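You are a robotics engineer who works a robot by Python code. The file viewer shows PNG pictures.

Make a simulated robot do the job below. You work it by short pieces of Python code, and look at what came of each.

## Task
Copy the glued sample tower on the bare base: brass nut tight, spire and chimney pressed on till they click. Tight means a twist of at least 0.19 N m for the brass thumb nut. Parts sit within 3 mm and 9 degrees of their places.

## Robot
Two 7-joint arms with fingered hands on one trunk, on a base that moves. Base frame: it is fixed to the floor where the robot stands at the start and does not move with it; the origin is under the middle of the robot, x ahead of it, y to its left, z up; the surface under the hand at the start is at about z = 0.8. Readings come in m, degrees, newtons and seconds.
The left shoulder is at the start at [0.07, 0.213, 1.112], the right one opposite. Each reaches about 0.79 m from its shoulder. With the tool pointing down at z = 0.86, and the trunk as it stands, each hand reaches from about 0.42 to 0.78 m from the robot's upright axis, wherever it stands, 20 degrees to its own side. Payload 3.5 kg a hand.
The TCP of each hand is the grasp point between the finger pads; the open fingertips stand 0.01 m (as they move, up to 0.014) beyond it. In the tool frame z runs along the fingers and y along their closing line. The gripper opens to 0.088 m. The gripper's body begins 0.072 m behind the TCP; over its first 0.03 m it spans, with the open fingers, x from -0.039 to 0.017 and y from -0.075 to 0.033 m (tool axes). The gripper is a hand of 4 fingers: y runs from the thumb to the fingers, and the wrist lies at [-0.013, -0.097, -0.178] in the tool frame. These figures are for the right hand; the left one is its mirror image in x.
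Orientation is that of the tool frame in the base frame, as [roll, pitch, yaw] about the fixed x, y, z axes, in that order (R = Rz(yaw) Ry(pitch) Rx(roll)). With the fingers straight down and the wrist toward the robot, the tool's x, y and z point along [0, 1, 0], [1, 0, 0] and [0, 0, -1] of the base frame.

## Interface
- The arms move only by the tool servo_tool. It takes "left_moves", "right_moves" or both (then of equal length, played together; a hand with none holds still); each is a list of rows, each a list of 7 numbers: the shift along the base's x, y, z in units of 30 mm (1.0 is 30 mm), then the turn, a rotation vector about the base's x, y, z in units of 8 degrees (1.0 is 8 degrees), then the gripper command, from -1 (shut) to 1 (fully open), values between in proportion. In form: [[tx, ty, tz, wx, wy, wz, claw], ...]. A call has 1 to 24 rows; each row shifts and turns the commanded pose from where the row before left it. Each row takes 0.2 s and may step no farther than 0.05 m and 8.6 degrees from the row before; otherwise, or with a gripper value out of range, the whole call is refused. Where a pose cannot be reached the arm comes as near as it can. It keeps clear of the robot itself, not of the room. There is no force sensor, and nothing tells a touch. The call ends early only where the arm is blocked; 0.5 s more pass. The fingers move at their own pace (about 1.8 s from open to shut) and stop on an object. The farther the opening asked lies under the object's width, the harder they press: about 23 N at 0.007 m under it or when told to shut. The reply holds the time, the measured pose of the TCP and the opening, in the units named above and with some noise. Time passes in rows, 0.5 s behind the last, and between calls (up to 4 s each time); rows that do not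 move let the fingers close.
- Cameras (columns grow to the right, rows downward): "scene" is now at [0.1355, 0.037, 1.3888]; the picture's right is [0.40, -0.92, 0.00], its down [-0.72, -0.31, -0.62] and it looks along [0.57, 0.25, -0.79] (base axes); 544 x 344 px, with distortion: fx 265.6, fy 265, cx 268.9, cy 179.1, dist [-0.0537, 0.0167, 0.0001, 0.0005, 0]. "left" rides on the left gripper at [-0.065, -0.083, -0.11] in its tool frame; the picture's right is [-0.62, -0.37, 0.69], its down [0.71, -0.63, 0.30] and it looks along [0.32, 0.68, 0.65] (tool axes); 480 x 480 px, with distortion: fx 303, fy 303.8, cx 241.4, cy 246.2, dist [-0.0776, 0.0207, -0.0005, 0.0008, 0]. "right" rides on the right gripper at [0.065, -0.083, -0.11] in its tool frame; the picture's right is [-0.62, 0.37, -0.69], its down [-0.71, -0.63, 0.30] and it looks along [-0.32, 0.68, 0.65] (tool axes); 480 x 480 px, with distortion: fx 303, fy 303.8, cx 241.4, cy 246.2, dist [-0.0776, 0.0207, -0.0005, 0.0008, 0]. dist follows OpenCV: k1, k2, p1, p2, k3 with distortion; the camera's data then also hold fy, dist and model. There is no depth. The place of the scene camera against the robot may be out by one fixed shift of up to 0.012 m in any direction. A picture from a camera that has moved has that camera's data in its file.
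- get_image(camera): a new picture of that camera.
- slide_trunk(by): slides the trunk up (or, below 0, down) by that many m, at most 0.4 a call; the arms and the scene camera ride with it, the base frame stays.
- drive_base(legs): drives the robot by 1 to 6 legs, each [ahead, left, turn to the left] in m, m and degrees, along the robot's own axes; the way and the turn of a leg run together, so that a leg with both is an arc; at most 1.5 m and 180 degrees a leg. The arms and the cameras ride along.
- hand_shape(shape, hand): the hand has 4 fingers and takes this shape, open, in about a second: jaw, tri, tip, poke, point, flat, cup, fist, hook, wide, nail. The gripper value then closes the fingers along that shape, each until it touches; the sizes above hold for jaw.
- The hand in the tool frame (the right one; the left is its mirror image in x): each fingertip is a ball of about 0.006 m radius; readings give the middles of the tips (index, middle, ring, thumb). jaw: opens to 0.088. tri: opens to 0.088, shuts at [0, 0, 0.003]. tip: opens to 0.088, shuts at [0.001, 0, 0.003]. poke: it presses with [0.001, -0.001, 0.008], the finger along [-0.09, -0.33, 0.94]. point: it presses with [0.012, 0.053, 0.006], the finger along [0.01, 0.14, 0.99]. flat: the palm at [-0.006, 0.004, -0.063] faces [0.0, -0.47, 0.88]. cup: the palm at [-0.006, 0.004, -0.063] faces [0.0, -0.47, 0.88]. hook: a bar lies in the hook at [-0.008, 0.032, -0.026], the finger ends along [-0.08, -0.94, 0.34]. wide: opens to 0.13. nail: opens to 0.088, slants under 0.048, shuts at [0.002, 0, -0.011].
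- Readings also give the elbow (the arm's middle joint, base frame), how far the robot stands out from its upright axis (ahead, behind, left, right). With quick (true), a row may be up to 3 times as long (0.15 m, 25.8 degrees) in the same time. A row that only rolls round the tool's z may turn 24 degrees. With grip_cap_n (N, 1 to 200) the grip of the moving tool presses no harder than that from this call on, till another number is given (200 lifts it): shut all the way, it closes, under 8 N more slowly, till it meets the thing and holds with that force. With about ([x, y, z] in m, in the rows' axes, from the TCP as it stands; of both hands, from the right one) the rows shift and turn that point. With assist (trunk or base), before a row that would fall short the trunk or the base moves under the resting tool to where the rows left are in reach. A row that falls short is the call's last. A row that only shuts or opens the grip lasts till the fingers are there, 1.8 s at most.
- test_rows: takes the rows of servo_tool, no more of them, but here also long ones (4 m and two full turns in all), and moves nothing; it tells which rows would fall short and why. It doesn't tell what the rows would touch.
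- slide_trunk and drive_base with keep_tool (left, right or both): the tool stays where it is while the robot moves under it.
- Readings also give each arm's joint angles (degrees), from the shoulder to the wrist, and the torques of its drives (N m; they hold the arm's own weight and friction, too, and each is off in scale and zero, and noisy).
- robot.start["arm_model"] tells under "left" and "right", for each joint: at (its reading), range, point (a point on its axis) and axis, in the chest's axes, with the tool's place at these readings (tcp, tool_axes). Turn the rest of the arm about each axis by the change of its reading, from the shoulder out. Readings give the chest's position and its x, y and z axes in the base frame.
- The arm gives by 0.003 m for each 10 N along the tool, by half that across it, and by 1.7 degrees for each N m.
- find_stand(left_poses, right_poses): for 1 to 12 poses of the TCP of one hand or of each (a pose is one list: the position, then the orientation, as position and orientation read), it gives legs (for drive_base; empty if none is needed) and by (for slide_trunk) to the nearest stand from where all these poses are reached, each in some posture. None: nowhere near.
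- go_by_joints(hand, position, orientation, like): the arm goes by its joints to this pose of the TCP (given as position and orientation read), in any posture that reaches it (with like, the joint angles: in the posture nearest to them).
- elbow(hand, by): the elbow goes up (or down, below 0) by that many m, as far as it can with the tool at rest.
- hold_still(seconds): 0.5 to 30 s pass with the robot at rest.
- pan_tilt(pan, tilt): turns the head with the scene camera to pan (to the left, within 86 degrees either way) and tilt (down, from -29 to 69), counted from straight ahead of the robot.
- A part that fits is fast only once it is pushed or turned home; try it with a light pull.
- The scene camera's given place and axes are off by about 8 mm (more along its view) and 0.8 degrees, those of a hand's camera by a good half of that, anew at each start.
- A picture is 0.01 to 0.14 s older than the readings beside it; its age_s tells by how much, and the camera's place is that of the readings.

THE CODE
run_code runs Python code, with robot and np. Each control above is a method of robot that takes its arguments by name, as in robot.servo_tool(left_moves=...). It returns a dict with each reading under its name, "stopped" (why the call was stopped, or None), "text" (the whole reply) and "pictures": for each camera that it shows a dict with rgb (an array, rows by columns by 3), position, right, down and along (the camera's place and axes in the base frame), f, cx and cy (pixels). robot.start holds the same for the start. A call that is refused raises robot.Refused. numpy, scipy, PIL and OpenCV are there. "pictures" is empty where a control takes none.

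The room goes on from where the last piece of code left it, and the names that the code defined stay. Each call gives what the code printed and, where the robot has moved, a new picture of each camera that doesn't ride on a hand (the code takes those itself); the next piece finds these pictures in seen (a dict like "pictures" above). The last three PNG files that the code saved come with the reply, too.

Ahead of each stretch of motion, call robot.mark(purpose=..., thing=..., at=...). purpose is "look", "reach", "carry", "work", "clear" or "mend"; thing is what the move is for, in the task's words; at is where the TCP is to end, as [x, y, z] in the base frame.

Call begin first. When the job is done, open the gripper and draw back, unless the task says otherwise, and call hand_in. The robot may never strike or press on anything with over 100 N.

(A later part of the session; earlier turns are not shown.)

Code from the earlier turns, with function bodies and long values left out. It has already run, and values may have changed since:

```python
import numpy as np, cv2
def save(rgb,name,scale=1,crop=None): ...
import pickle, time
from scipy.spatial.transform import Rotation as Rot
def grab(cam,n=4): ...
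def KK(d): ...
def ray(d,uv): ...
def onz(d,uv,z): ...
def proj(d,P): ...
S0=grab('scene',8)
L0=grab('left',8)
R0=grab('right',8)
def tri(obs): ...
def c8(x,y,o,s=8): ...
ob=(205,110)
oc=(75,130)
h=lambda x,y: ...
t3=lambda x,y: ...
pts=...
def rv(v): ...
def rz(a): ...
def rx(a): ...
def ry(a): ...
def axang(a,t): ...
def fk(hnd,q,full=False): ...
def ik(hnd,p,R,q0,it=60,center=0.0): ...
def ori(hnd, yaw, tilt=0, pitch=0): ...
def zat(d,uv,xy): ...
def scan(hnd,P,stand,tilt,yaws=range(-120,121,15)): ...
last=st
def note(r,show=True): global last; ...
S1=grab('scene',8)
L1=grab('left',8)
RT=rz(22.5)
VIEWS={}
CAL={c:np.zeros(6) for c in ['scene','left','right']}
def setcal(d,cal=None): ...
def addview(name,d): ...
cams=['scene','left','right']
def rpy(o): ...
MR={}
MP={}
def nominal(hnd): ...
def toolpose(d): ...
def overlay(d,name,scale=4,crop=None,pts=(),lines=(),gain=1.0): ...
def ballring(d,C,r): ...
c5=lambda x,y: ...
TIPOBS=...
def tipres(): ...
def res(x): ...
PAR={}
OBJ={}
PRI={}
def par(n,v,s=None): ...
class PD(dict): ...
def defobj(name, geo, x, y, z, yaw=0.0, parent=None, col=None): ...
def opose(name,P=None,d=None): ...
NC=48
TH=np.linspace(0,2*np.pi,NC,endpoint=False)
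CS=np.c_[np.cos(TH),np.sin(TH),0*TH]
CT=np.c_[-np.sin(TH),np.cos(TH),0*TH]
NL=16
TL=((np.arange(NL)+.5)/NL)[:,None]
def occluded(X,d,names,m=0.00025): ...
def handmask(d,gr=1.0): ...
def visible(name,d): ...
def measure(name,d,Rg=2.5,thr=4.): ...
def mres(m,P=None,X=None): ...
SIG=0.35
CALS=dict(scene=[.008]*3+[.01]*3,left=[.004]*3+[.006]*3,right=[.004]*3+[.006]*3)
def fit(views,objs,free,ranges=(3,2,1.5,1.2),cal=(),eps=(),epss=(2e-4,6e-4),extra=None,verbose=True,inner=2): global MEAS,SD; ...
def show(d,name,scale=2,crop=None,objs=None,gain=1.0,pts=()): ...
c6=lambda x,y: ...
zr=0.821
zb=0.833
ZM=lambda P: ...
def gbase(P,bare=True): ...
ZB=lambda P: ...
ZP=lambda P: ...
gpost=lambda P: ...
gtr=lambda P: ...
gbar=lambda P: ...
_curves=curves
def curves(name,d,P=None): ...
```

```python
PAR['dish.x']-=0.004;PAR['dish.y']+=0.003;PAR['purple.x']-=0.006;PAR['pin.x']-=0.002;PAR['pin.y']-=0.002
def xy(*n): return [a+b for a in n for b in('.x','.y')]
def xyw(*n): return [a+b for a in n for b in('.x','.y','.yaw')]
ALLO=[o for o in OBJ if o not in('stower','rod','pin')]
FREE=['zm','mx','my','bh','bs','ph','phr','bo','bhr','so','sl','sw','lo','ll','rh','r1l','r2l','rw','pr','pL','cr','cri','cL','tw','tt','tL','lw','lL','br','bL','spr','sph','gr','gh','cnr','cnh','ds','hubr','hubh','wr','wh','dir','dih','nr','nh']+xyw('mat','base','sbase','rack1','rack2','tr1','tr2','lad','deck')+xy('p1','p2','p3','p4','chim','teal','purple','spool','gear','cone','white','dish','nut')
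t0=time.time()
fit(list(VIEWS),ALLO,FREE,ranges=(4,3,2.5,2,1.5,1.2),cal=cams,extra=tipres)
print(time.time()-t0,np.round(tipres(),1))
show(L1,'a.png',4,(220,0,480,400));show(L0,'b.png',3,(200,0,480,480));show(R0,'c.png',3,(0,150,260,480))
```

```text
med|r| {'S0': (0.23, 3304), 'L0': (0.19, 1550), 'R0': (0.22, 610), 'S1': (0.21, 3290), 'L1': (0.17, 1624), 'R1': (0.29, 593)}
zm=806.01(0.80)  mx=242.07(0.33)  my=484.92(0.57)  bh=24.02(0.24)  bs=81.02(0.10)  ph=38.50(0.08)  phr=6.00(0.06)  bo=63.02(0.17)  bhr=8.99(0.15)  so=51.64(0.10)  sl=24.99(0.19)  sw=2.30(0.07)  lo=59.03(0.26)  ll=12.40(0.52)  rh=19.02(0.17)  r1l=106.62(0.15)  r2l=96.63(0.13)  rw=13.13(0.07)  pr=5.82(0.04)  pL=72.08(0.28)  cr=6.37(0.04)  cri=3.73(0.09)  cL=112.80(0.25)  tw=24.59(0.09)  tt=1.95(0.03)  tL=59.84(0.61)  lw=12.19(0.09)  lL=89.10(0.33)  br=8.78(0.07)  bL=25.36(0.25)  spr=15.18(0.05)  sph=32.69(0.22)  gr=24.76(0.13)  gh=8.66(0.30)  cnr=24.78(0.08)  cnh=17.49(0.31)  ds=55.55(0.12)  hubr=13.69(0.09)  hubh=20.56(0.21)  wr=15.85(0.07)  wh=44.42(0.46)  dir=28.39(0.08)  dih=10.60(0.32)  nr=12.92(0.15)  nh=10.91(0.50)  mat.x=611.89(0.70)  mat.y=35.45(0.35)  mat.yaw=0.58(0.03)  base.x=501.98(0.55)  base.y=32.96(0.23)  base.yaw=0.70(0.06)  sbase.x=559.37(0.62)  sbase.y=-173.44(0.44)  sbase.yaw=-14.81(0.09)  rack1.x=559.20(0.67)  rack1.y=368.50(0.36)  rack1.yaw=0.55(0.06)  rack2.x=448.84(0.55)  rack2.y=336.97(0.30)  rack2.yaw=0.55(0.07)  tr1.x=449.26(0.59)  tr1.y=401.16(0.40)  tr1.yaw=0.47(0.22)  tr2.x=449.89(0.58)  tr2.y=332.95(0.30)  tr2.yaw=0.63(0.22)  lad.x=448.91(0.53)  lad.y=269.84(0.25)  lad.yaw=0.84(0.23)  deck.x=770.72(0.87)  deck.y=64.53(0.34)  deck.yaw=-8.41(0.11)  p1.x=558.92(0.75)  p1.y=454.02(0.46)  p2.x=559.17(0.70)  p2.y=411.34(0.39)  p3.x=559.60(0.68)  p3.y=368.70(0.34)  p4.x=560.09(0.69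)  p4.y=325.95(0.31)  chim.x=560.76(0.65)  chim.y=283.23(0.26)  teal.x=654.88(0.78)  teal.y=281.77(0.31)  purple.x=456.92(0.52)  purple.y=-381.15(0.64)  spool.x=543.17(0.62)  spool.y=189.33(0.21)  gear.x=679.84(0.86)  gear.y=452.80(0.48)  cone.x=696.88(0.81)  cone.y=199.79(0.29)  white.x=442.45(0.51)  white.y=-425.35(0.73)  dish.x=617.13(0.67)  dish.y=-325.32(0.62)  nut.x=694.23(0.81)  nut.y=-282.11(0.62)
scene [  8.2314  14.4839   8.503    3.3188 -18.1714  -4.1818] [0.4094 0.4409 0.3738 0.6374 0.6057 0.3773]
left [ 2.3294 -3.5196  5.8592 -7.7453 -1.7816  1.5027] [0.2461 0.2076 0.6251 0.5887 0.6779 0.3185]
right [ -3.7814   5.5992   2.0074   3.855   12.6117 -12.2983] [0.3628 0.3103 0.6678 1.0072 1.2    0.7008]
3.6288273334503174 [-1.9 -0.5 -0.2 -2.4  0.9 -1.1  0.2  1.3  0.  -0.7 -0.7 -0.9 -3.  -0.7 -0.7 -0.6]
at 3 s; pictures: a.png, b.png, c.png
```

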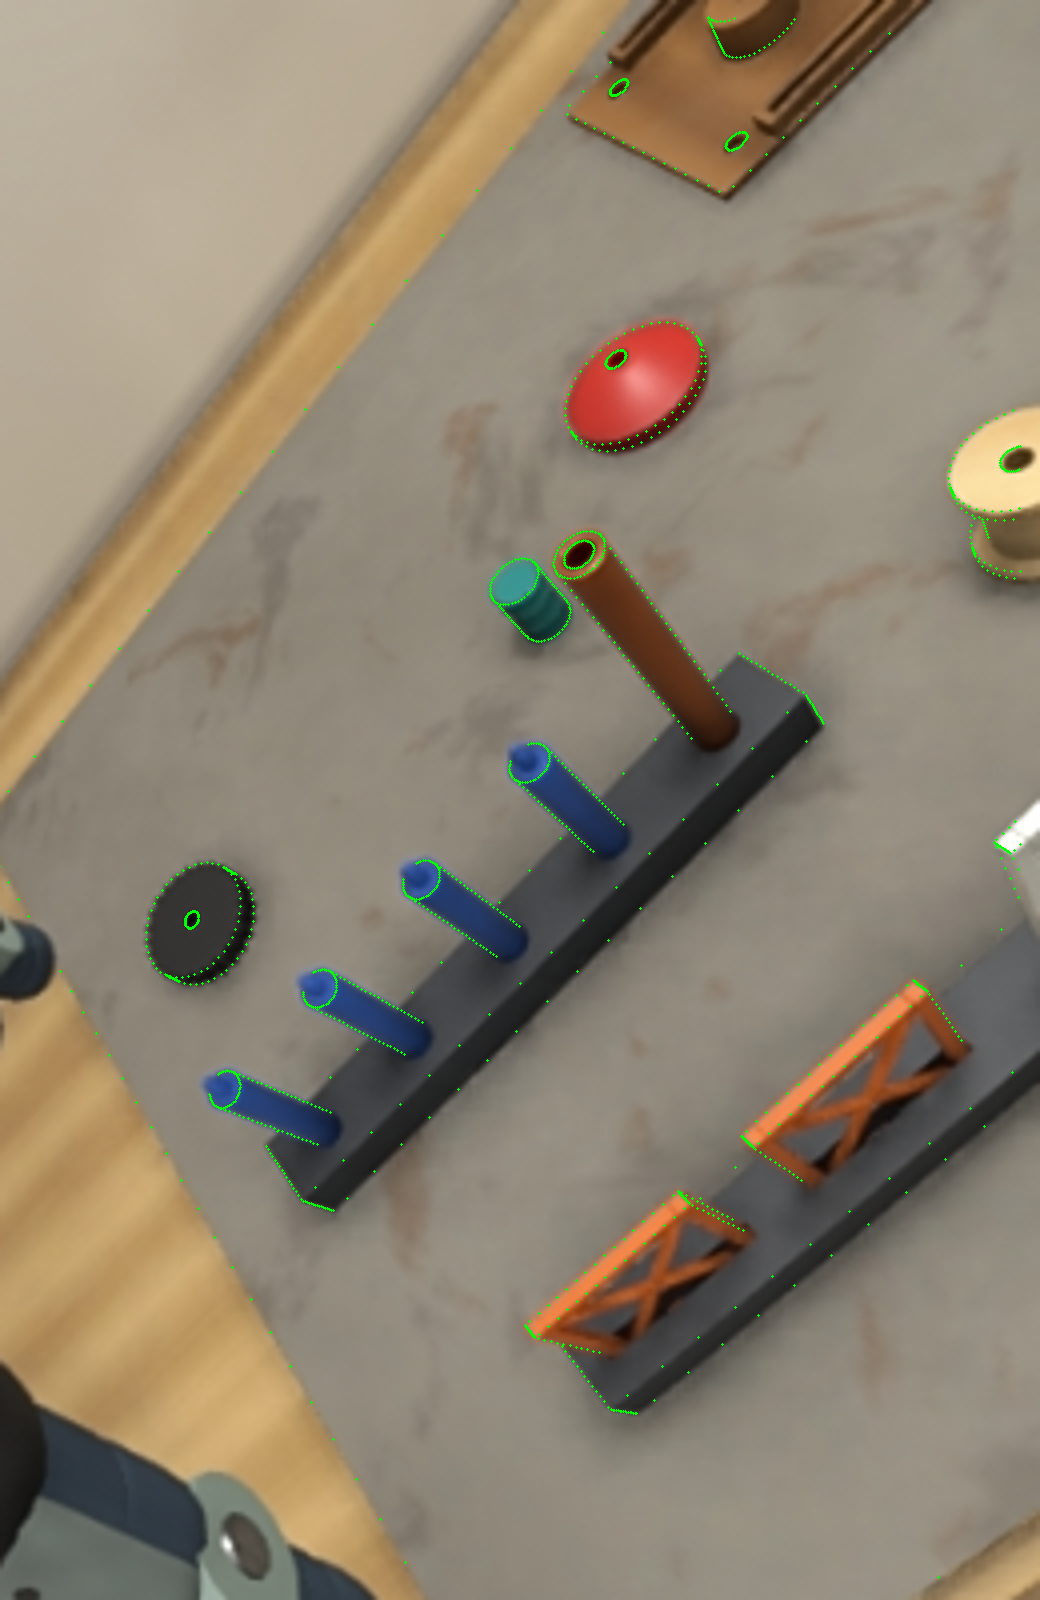

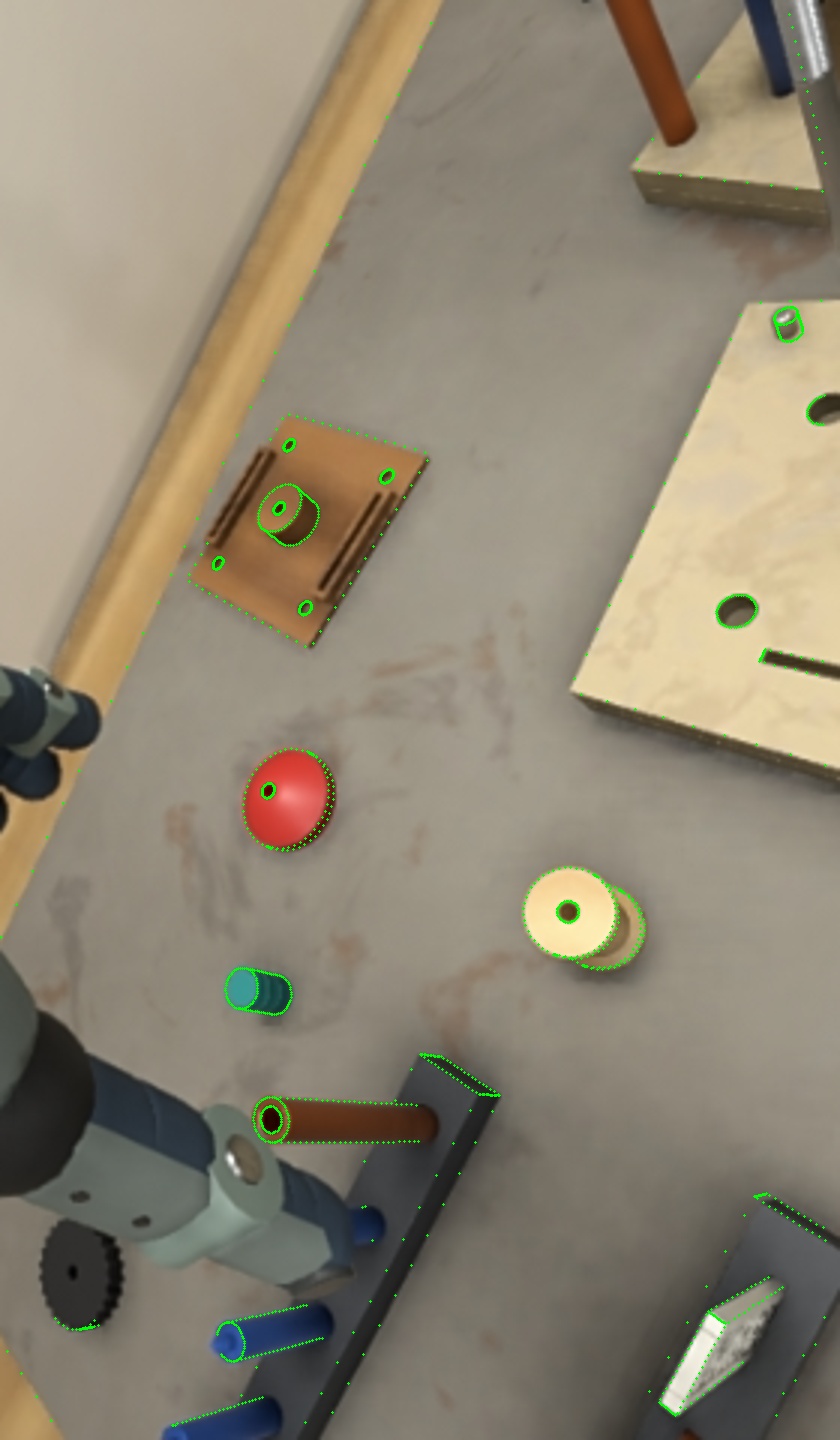

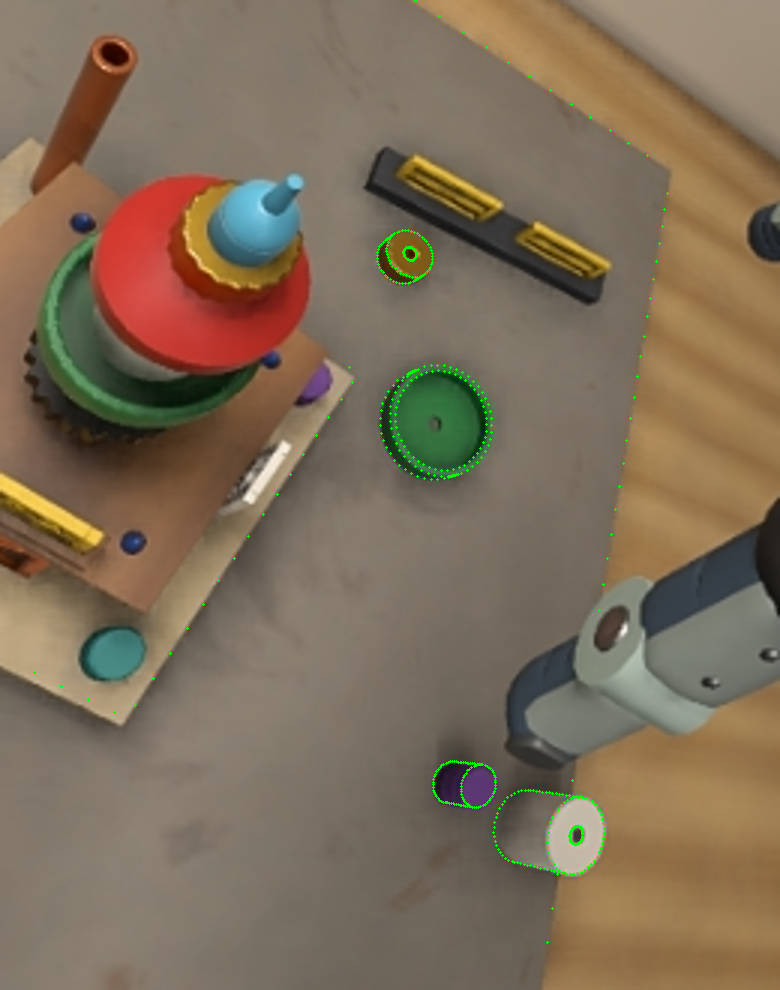

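```python
from scipy.spatial.transform import Slerp
def now(hnd):
    q=robot.get_image(camera=hnd)['pictures'][hnd];R=RT.T@Rot.from_matrix(np.array([q['right'],q['down'],q['along']]).T).as_matrix()@MR[hnd].T
    return RT.T@q['position']-R@MP[hnd],R
def snap(name,cam,n=6,objs=None):
    d=grab(cam,n);addview(name,d);d['objs']=list(OBJ) if objs is None else objs
    d['tool']={hd:now(hd) for hd in('left','right')};d['alltips']={hd:np.array(last[hd+'_fingertips']) for hd in('left','right')}
    if cam!='scene': d['tips']=d['alltips'][cam]
    return d
def handballs(hnd,tips):
    s=1 if hnd=='right' else -1;B=[];tp=np.array(tips)*[s,1,1]
    def cap(a,ra,b,rb,n=5):
        for t in np.linspace(0,1,n): B.append(np.r_[np.array(a)*(1-t)+np.array(b)*t,ra*(1-t)+rb*t])
    base=np.array([0.0,-0.028,-0.07]);mid=base*0.45+tp[3]*0.55+[0,-0.005,0]
    cap(base,0.017,mid,0.010);cap(mid,0.009,tp[3],0.006,6)
    for i in range(3):
        kn=np.array([0.006-0.016*i,0.018,-0.065]);mid=kn*0.4+tp[i]*0.6+[0,0.008 if tp[i][1]<0.03 else 0.002,0]
        cap(kn,0.012,mid,0.008);cap(mid,0.008,tp[i],0.006,6)
    for x in(0.001,-0.021): cap((x,0.012,-0.075),0.018,(x,-0.045,-0.098),0.02)
    cap((-0.013,-0.058,-0.124),0.034,(-0.013,-0.097,-0.178),0.038,4);cap((-0.013,-0.097,-0.178),0.038,(-0.013,-0.13,-0.222),0.045,3)
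    cap((0.015,-0.075,-0.135),0.009,(0.06,-0.088,-0.12),0.009,6);B.append([0.067,-0.089,-0.118,0.017])
    B=np.array(B);B[:,0]*=s;return B
S1['tool']={hd:toolpose(VIEWS[v]) for hd,v in(('left','L1'),('right','R1'))};S0['tool']={hd:toolpose(VIEWS[v]) for hd,v in(('left','L0'),('right','R0'))}
for d,n in((S0,'a.png'),(S1,'b.png')):
    ln=[]
    for hd in('left','right'):
        p,R=d['tool'][hd]
        for b in handballs(hd,last[hd+'_fingertips']): ln.append((ballring(d,p+R@b[:3],b[3]),'red'))
    overlay(d,n,3,(0,0,544,210),lines=ln,gain=1.5)
```

```text
at 3 s; pictures: a.png, b.png
```

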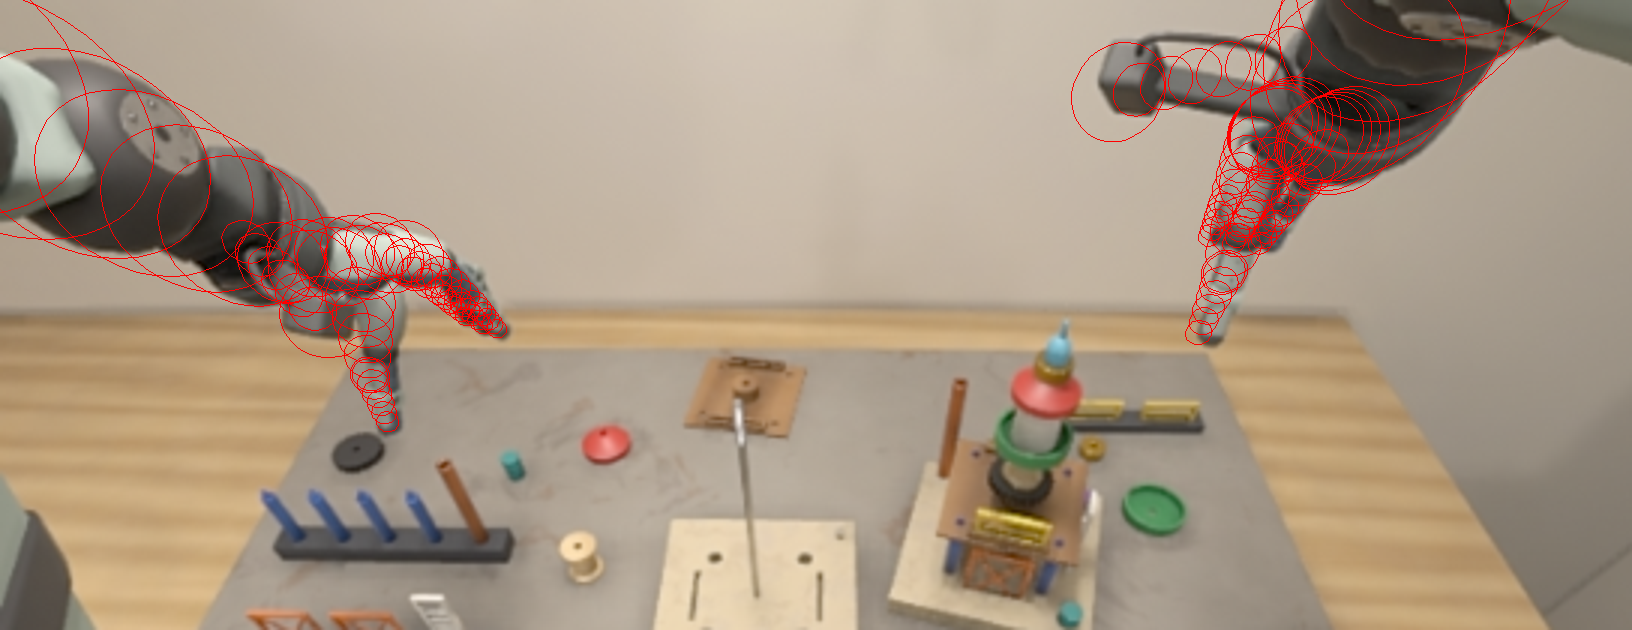

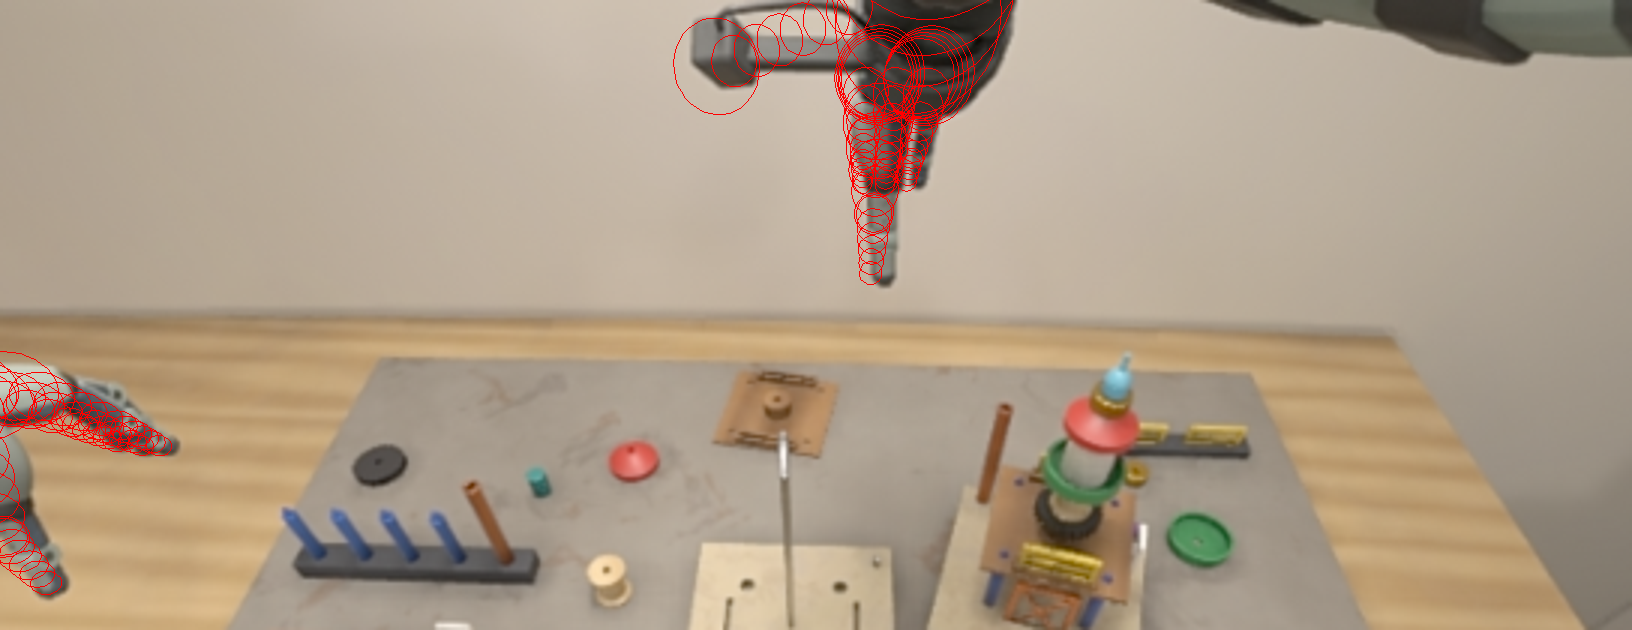

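```python
for d in (S0,S1): d['alltips']={hd:np.array(last[hd+'_fingertips']) for hd in('left','right')}
STIP=[('S0','right',3,t3(1213,329)),('S0','left',3,t3(388,420)),('S1','right',3,t3(882,272)),('S1','left',3,t3(49,582))]
def tipres():
    r=[]
    for v,i,uv,s in TIPOBS:
        d=VIEWS[v];p,R=toolpose(d);r+=list((proj(d,p+R@d['tips'][i])[0]-uv)/s)
    for v,hd,i,uv in STIP:
        d=VIEWS[v];p,R=d['tool'][hd];r+=list((proj(d,p+R@d['alltips'][hd][i])[0]-uv)/0.5)
    return r
def handballs(hnd,tips):
    s=1 if hnd=='right' else -1;B=[];tp=np.array(tips)*[s,1,1]
    def cap(a,ra,b,rb,n=5):
        for t in np.linspace(0,1,n): B.append(np.r_[np.array(a)*(1-t)+np.array(b)*t,ra*(1-t)+rb*t])
    base=np.array([0.0,-0.028,-0.07]);mid=base*0.45+tp[3]*0.55+[0,-0.005,0]
    cap(base,0.017,mid,0.010);cap(mid,0.009,tp[3],0.006,6)
    for i in range(3):
        kn=np.array([0.006-0.016*i,0.018,-0.065]);mid=kn*0.4+tp[i]*0.6+[0,0.011 if tp[i][1]<0.03 else 0.006,0]
        cap(kn,0.013,mid,0.008);cap(mid,0.008,tp[i],0.006,6)
    for x in(0.001,-0.021): cap((x,0.012,-0.075),0.018,(x,-0.045,-0.098),0.02)
    cap((-0.013,-0.055,-0.12),0.035,(-0.013,-0.097,-0.178),0.036,4);cap((-0.013,-0.097,-0.178),0.036,(-0.013,-0.13,-0.222),0.045,3)
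    cap((0.015,-0.072,-0.117),0.011,(0.06,-0.088,-0.12),0.01,6);B.append([0.066,-0.089,-0.118,0.018])
    B=np.array(B);B[:,0]*=s;return B
def sdist(X,n):
    t,R=opose(n);O=(X-t)@R;best=np.full(len(X),9.)
    for g in OBJ[n]['geo'](PAR):
        if g[0] in('box','boxtop','sbox'):
            q=np.maximum(np.array(g[1:7:2])-O,O-np.array(g[2:7:2]));best=np.minimum(best,np.linalg.norm(np.maximum(q,0),axis=1)+np.minimum(q.max(1),0))
        elif g[0] in('rev','srev'):
            ox,oy,pr=g[1:4];rho=np.hypot(O[:,0]-ox,O[:,1]-oy)
            for (r1,z1),(r2,z2) in zip(pr[:-1],pr[1:]):
                if z2-z1<1e-9: continue
                zc=np.clip(O[:,2],z1,z2);q=np.c_[rho-(r1+(r2-r1)*(zc-z1)/(z2-z1)),np.maximum(z1-O[:,2],O[:,2]-z2)]
                best=np.minimum(best,np.linalg.norm(np.maximum(q,0),axis=1)+np.minimum(q.max(1),0))
        elif g[0]=='ball': best=np.minimum(best,np.linalg.norm(O-g[1],axis=1)-g[2])
    return best
def tipsat(hnd,w):
    tp=np.array(last[hnd+'_fingertips']).copy();w0=last[hnd+'_grip_width'];n={'tip':1,'nail':1,'tri':2}.get(last[hnd+'_shape'],3)
    tp[:n,1]+=(w-w0)/2;tp[3,1]-=(w-w0)/2;return tp
def chest(): return RT.T@np.array(last['chest position']),RT.T@np.array(last['chest axes']).T
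def dense(p0,R0,w0,wps):
    # wps: dicts p,R,w,v (m per row),r (corner radius)
    P=[p0];Rs=[R0];Ws=[w0];V=[];RR=[0];A=[]
    for k in wps:
        P.append(np.array(k.get('p',P[-1]),float));Rs.append(k.get('R',Rs[-1]));Ws.append(k.get('w',Ws[-1]));V.append(k.get('v',0.04));RR.append(k.get('r',0.03));A.append(k.get('a',8.0))
    n=len(V);seg=[Slerp([0,1],Rot.from_matrix([Rs[i],Rs[i+1]])) for i in range(n)];Ls=[max(np.linalg.norm(P[i+1]-P[i]),1e-9) for i in range(n)]
    out=[]
    for i in range(n):
        for u in np.linspace(0,1,61)[(1 if i else 0):]:
            p=P[i]+u*(P[i+1]-P[i])
            for j,s in((i,u*Ls[i]),(i+1,-(1-u)*Ls[i])):
                if 0<j<n:
                    r=min(RR[j],Ls[j-1]*0.5,Ls[j]*0.5)
                    if abs(s)<r: p=p+((P[j+1]-P[j])/Ls[j]-(P[j]-P[j-1])/Ls[j-1])*(r-abs(s))**2/(4*r)
            out.append((p,seg[i](u).as_matrix(),Ws[i]+u*(Ws[i+1]-Ws[i]),V[i],A[i]))
    return out
def plan(hnd,wps,start=None,n=None):
    p0,R0=now(hnd) if start is None else start[:2];w0=WCMD[hnd] if start is None or len(start)<3 else start[2]
    D=dense(p0,R0,w0,wps);c=[0]
    for a,b in zip(D[:-1],D[1:]): c.append(c[-1]+max(np.linalg.norm(b[0]-a[0])/b[3],np.degrees(Rot.from_matrix(b[1]@a[1].T).magnitude())/b[4],abs(b[2]-a[2])/0.012,1e-6))
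    c=np.array(c);N=max(1,int(np.ceil(c[-1]+(0.9 if c[-1]>1.5 else 0)))) if n is None else n
    wt=np.ones(N)
    if N>2: wt[0]=0.6;wt[-1]=0.5
    s=np.cumsum(wt)/wt.sum()*c[-1];sl=Slerp(c,Rot.from_matrix([x[1] for x in D]));Pp=np.array([x[0] for x in D]);Ww=[x[2] for x in D]
    return [(p0,R0,w0)]+[(np.array([np.interp(t,c,Pp[:,k]) for k in range(3)]),sl(min(t,c[-1])).as_matrix(),np.interp(t,c,Ww)) for t in s]
def torows(pl):
    return [[float(x) for x in np.r_[RT@(b[0]-a[0])/0.03,np.degrees(RT@Rot.from_matrix(b[1]@a[1].T).as_rotvec())/8,np.clip(2*b[2]/0.088-1,-1,1)]] for a,b in zip(pl[:-1],pl[1:])]
WCMD=dict(left=0.088,right=0.088)
def check(hnd,pl,skip=(),wid=None,top=4,arm=True,tips=None):
    X=[];Rr=[];I=[];q=np.array(last[hnd+'_joint angles']);cp,cR=chest();mg=99;er=0
    for i,(a,b) in enumerate(zip(pl[:-1],pl[1:])):
        B=handballs(hnd,tipsat(hnd,b[2] if wid is None else wid) if tips is None else tips)
        for u in(0.34,0.67,1):
            R=rv(u*Rot.from_matrix(b[1]@a[1].T).as_rotvec())@a[1];X.append(a[0]+u*(b[0]-a[0])+B[:,:3]@R.T);Rr.append(B[:,3]);I+=[(i,j) for j in range(len(B))]
        if arm:
            q,e,m=ik(hnd,cR.T@(b[0]-cp),cR.T@b[1],q,14,0.1);mg=min(mg,m);er=max(er,e);J=fk(hnd,q,True)[2]@cR.T+cp
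            F=np.array([J[5],(J[4]+J[5])/2,J[4],(2*J[4]+J[3])/3,(J[4]+2*J[3])/3,J[3]]);X.append(F);Rr.append(np.full(6,0.052));I+=[(i,100+j) for j in range(6)]
    X=np.vstack(X);Rr=np.concatenate(Rr);res={}
    for n in OBJ:
        if n in skip or OBJ[n]['parent']: continue
        dd=(X[:,2]-PAR['zm'] if n=='mat' else sdist(X,n))-Rr;j=dd.argmin();res[n]=(round(dd[j]*1e3,1),)+I[j]
    print(hnd,'rows',len(pl)-1,'margin %.0f err %.4f'%(mg,er),[(k,float(v[0]),v[1],v[2]) for k,v in sorted(res.items(),key=lambda kv:kv[1])[:top]])
    return q
def test(left=None,right=None):
    kw={}
    for hd,pl in(('left',left),('right',right)):
        if pl is None: continue
        if len(pl)>25: pl=[pl[i] for i in np.round(np.linspace(0,len(pl)-1,25)).astype(int)]
        print(hd,robot.test_rows(**{hd+'_moves':torows(pl)})['text'][:600])
def go(left=None,right=None,show=True,**kw):
    rows={hd:torows(pl) for hd,pl in(('left',left),('right',right)) if pl is not None};N=max(len(r) for r in rows.values())
    for hd in rows: rows[hd]+=[[0.]*6+[rows[hd][-1][6]]]*(N-len(rows[hd]))
    k=int(np.ceil(N/24));cuts=np.round(np.linspace(0,N,k+1)).astype(int)
    for a,b in zip(cuts[:-1],cuts[1:]):
        r=note(robot.servo_tool(**{hd+'_moves':rows[hd][a:b] for hd in rows},**kw),False)
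        if r['stopped']: print('STOPPED',r['stopped']);break
    for hd,pl in(('left',left),('right',right)):
        if pl is None: continue
        WCMD[hd]=pl[-1][2];p,R=now(hd)
        if show: print('t',r['clock'],hd,'at',p,'err mm',np.round((p-pl[-1][0])*1e3,2),'deg',np.round(np.degrees(Rot.from_matrix(R@pl[-1][1].T).as_rotvec()),2),'w',r[hd+'_grip_width'],'q',r[hd+'_joint angles'])
    return r
def mark(purpose,thing,p): robot.mark(purpose=purpose,thing=thing,at=[round(float(x),4) for x in RT@np.array(p)])
def pos(n,dz=0): t=opose(n)[0];return t+[0,0,dz]
def bpt(x,y,z=0): t,R=opose('base');return t+R@np.array([x,y,z])
fit(list(VIEWS),ALLO,FREE,ranges=(2,1.5,1.2,1.2),cal=cams,extra=tipres,eps=['S0'],epss=(0.003,0.003));print(np.round(tipres(),1))
print(now('left'),now('right'))
pl=plan('left',[dict(p=[0.56,0.33,1.0],R=ori('left',25),w=0.06,r=0.05),dict(p=pos('teal',0.135)+[-0.01,0,0],R=ori('left',50),w=0.04)])
pr=plan('right',[dict(p=[0.45,-0.13,1.13],R=ori('right',5),r=0.06),dict(p=[0.42,-0.3,1.08],R=ori('right',0),w=0.06,r=0.06),dict(p=pos('purple',0.14),R=ori('right',0),w=0.04)])
check('left',pl);check('right',pr);test(pl,pr)
```

```text
med|r| {'S0': (0.21, 3297), 'L0': (0.19, 1541), 'R0': (0.19, 605), 'S1': (0.2, 3256), 'L1': (0.16, 1619), 'R1': (0.26, 571)}
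zm=806.12(0.76)  mx=241.48(0.35)  my=483.81(0.59)  bh=24.66(0.23)  bs=80.80(0.11)  ph=38.41(0.08)  phr=6.00(0.06)  bo=62.83(0.17)  bhr=8.99(0.15)  so=51.47(0.10)  sl=24.94(0.18)  sw=2.30(0.07)  lo=58.91(0.26)  ll=12.39(0.49)  rh=19.02(0.17)  r1l=106.51(0.16)  r2l=96.55(0.13)  rw=13.11(0.07)  pr=5.79(0.04)  pL=72.25(0.28)  cr=6.36(0.04)  cri=3.72(0.09)  cL=112.83(0.25)  tw=24.28(0.09)  tt=1.96(0.03)  tL=63.30(0.54)  lw=12.19(0.09)  lL=89.36(0.33)  br=8.73(0.07)  bL=25.46(0.26)  spr=15.18(0.04)  sph=32.64(0.22)  gr=24.64(0.13)  gh=8.85(0.29)  cnr=24.60(0.08)  cnh=17.06(0.31)  ds=55.45(0.12)  hubr=13.63(0.09)  hubh=20.73(0.21)  wr=15.76(0.07)  wh=45.12(0.46)  dir=28.32(0.08)  dih=10.69(0.31)  nr=12.88(0.15)  nh=10.94(0.51)  mat.x=611.37(0.71)  mat.y=37.39(0.32)  mat.yaw=0.74(0.03)  base.x=501.43(0.54)  base.y=34.29(0.19)  base.yaw=0.83(0.06)  sbase.x=559.08(0.63)  sbase.y=-171.28(0.41)  sbase.yaw=-14.61(0.09)  rack1.x=558.00(0.65)  rack1.y=369.42(0.37)  rack1.yaw=0.69(0.06)  rack2.x=447.87(0.53)  rack2.y=337.63(0.32)  rack2.yaw=0.67(0.07)  tr1.x=447.03(0.55)  tr1.y=400.93(0.41)  tr1.yaw=0.66(0.22)  tr2.x=447.82(0.54)  tr2.y=333.55(0.31)  tr2.yaw=0.79(0.22)  lad.x=448.06(0.51)  lad.y=270.45(0.26)  lad.yaw=0.90(0.23)  deck.x=769.70(0.89)  deck.y=66.64(0.30)  deck.yaw=-8.30(0.11)  p1.x=557.41(0.72)  p1.y=454.73(0.47)  p2.x=557.81(0.67)  p2.y=412.12(0.40)  p3.x=558.38(0.65)  p3.y=369.56(0.36)  p4.x=558.94(0.67)  p4.y=326.88(0.31)  chim.x=559.89(0.63)  chim.y=284.18(0.27)  teal.x=653.69(0.77)  teal.y=283.06(0.31)  purple.x=457.62(0.53)  purple.y=-378.82(0.61)  spool.x=542.47(0.61)  spool.y=190.34(0.21)  gear.x=678.05(0.85)  gear.y=453.92(0.50)  cone.x=696.23(0.81)  cone.y=201.19(0.27)  white.x=443.29(0.51)  white.y=-422.39(0.72)  dish.x=617.27(0.69)  dish.y=-322.79(0.59)  nut.x=694.22(0.84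)  nut.y=-279.48(0.59)
scene [  6.9399  14.7024   9.8413   3.4019 -19.4069  -6.6198] [0.4213 0.4553 0.3161 0.7231 0.6518 0.3644]
left [  2.2989  -3.3132   5.5633 -11.0223  -1.9439   0.6266] [0.236  0.2047 0.5767 0.5638 0.6765 0.299 ]
right [ -2.8496   6.1123   2.0759   7.0851   6.5016 -11.2231] [0.3394 0.301  0.598  0.9795 1.0972 0.6573]
S0 [ 2.02 -0.13  0.16 -0.09 -1.66  0.34]
[-1.7 -2.4  0.1 -4.3  1.1 -3.2  0.1  0.3  0.4 -0.6 -0.2 -0.8 -2.4 -0.6 -0.9 -0.7 -7.4  2.2  0.1  0.3 -4.7  0.  -0.9 -0.8]
(array([0.4215, 0.4035, 1.0532]), array([[ 0.0006,  1.    , -0.002 ],
       [ 1.    , -0.0006, -0.0013],
       [-0.0013, -0.002 , -1.    ]])) (array([ 0.5928, -0.016 ,  1.1254]), array([[ 0.0002,  1.    , -0.0016],
       [ 1.    , -0.0002, -0.0016],
       [-0.0016, -0.0016, -1.    ]]))
left rows 9 margin 5 err 0.0000 [('chim', 42.9, 6, 10), ('p4', 86.3, 6, 10), ('p3', 96.1, 6, 43), ('teal', 101.9, 8, 32)]
right rows 14 margin 1 err 0.0000 [('stower', 58.7, 4, 43), ('white', 92.6, 13, 10), ('rod', 96.4, 0, 10), ('purple', 107.1, 13, 32)]
left every row is in reach
left fingertips at the last pose, as now bent (base frame): [[0.506, 0.552, 0.94], [0.493, 0.558, 0.939], [0.48, 0.562, 0.942], [0.472, 0.459, 0.941]]
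right every row is in reach
right fingertips at the last pose, as now bent (base frame): [[0.61, -0.154, 0.946], [0.616, -0.167, 0.945], [0.622, -0.18, 0.948], [0.52, -0.197, 0.947]]
at 3 s; pictures: scene
```

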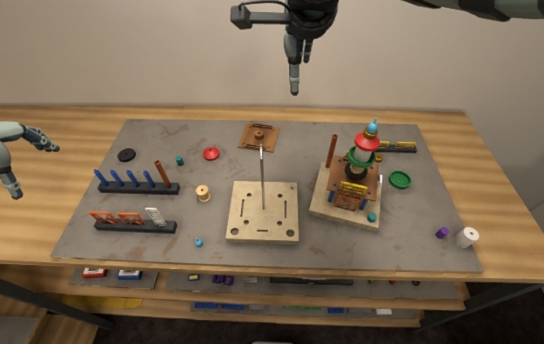

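```python
mark('reach','teal and purple barrels',pos('teal',0.135))
r=note(robot.hand_shape(shape='tri',hand='left'),False);r=note(robot.hand_shape(shape='tri',hand='right'),False)
print(r['left_fingertips'],r['right_fingertips'],r['left_grip_width'])
pl=plan('left',[dict(p=[0.56,0.33,1.01],R=ori('left',25),w=0.06,r=0.05),dict(p=pos('teal',0.135)+[-0.01,0,0],R=ori('left',50),w=0.04)],n=14)
pr=plan('right',[dict(p=[0.47,-0.13,1.13],R=ori('right',15),r=0.06),dict(p=[0.43,-0.3,1.08],R=ori('right',25),w=0.06,r=0.06),dict(p=pos('purple',0.13),R=ori('right',30),w=0.04)])
check('left',pl);check('right',pr)
go(pl,pr)
print(last['left_fingertips'],last['right_fingertips'])
L2=snap('L2','left');R2=snap('R2','right');S2=snap('S2','scene')
show(L2,'a.png',2.5);show(R2,'b.png',2.5);overlay(S2,'c.png',3)
```

```text
[[-0.0072, 0.0495, 0.0021], [0.0066, 0.0498, 0.0033], [0.0207, -0.0056, -0.0456], [-0.0007, -0.0502, 0.0011]] [[0.0071, 0.0485, 0.002], [-0.0072, 0.0507, 0.0026], [-0.0215, -0.0054, -0.042], [0.0002, -0.0498, 0.0008]] 0.0864
left rows 14 margin 5 err 0.0000 [('chim', 45.5, 11, 10), ('p4', 89.7, 11, 10), ('teal', 101.4, 13, 32), ('p3', 106.6, 10, 32)]
right rows 14 margin 7 err 0.0000 [('stower', 50.5, 5, 32), ('white', 79.6, 13, 10), ('rod', 96.8, 0, 10), ('purple', 97.8, 13, 32)]
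t 8.8 left at [0.6446 0.2825 0.944 ] err mm [ 0.86 -0.53  2.9 ] deg [ 0.18  0.22 -0.19] w 0.0392 q [132.1, -13.7, -13.4, 86.0, 11.6, -24.2, 47.6]
t 8.8 right at [ 0.4554 -0.3802  0.9344] err mm [-2.21 -1.42 -1.68] deg [ 0.32  0.04 -0.36] w 0.0403 q [151.9, 91.4, 43.8, 113.4, 67.7, -8.8, -93.0]
[[-0.0067, 0.0263, 0.003], [0.0063, 0.0258, 0.0043], [0.021, -0.0051, -0.0454], [-0.0004, -0.027, 0.0027]] [[0.0068, 0.0254, 0.0028], [-0.0085, 0.0266, 0.0034], [-0.0205, -0.0067, -0.0463], [0.0005, -0.028, 0.0018]]
at 9 s; pictures: scene, a.png, b.png, c.png
```

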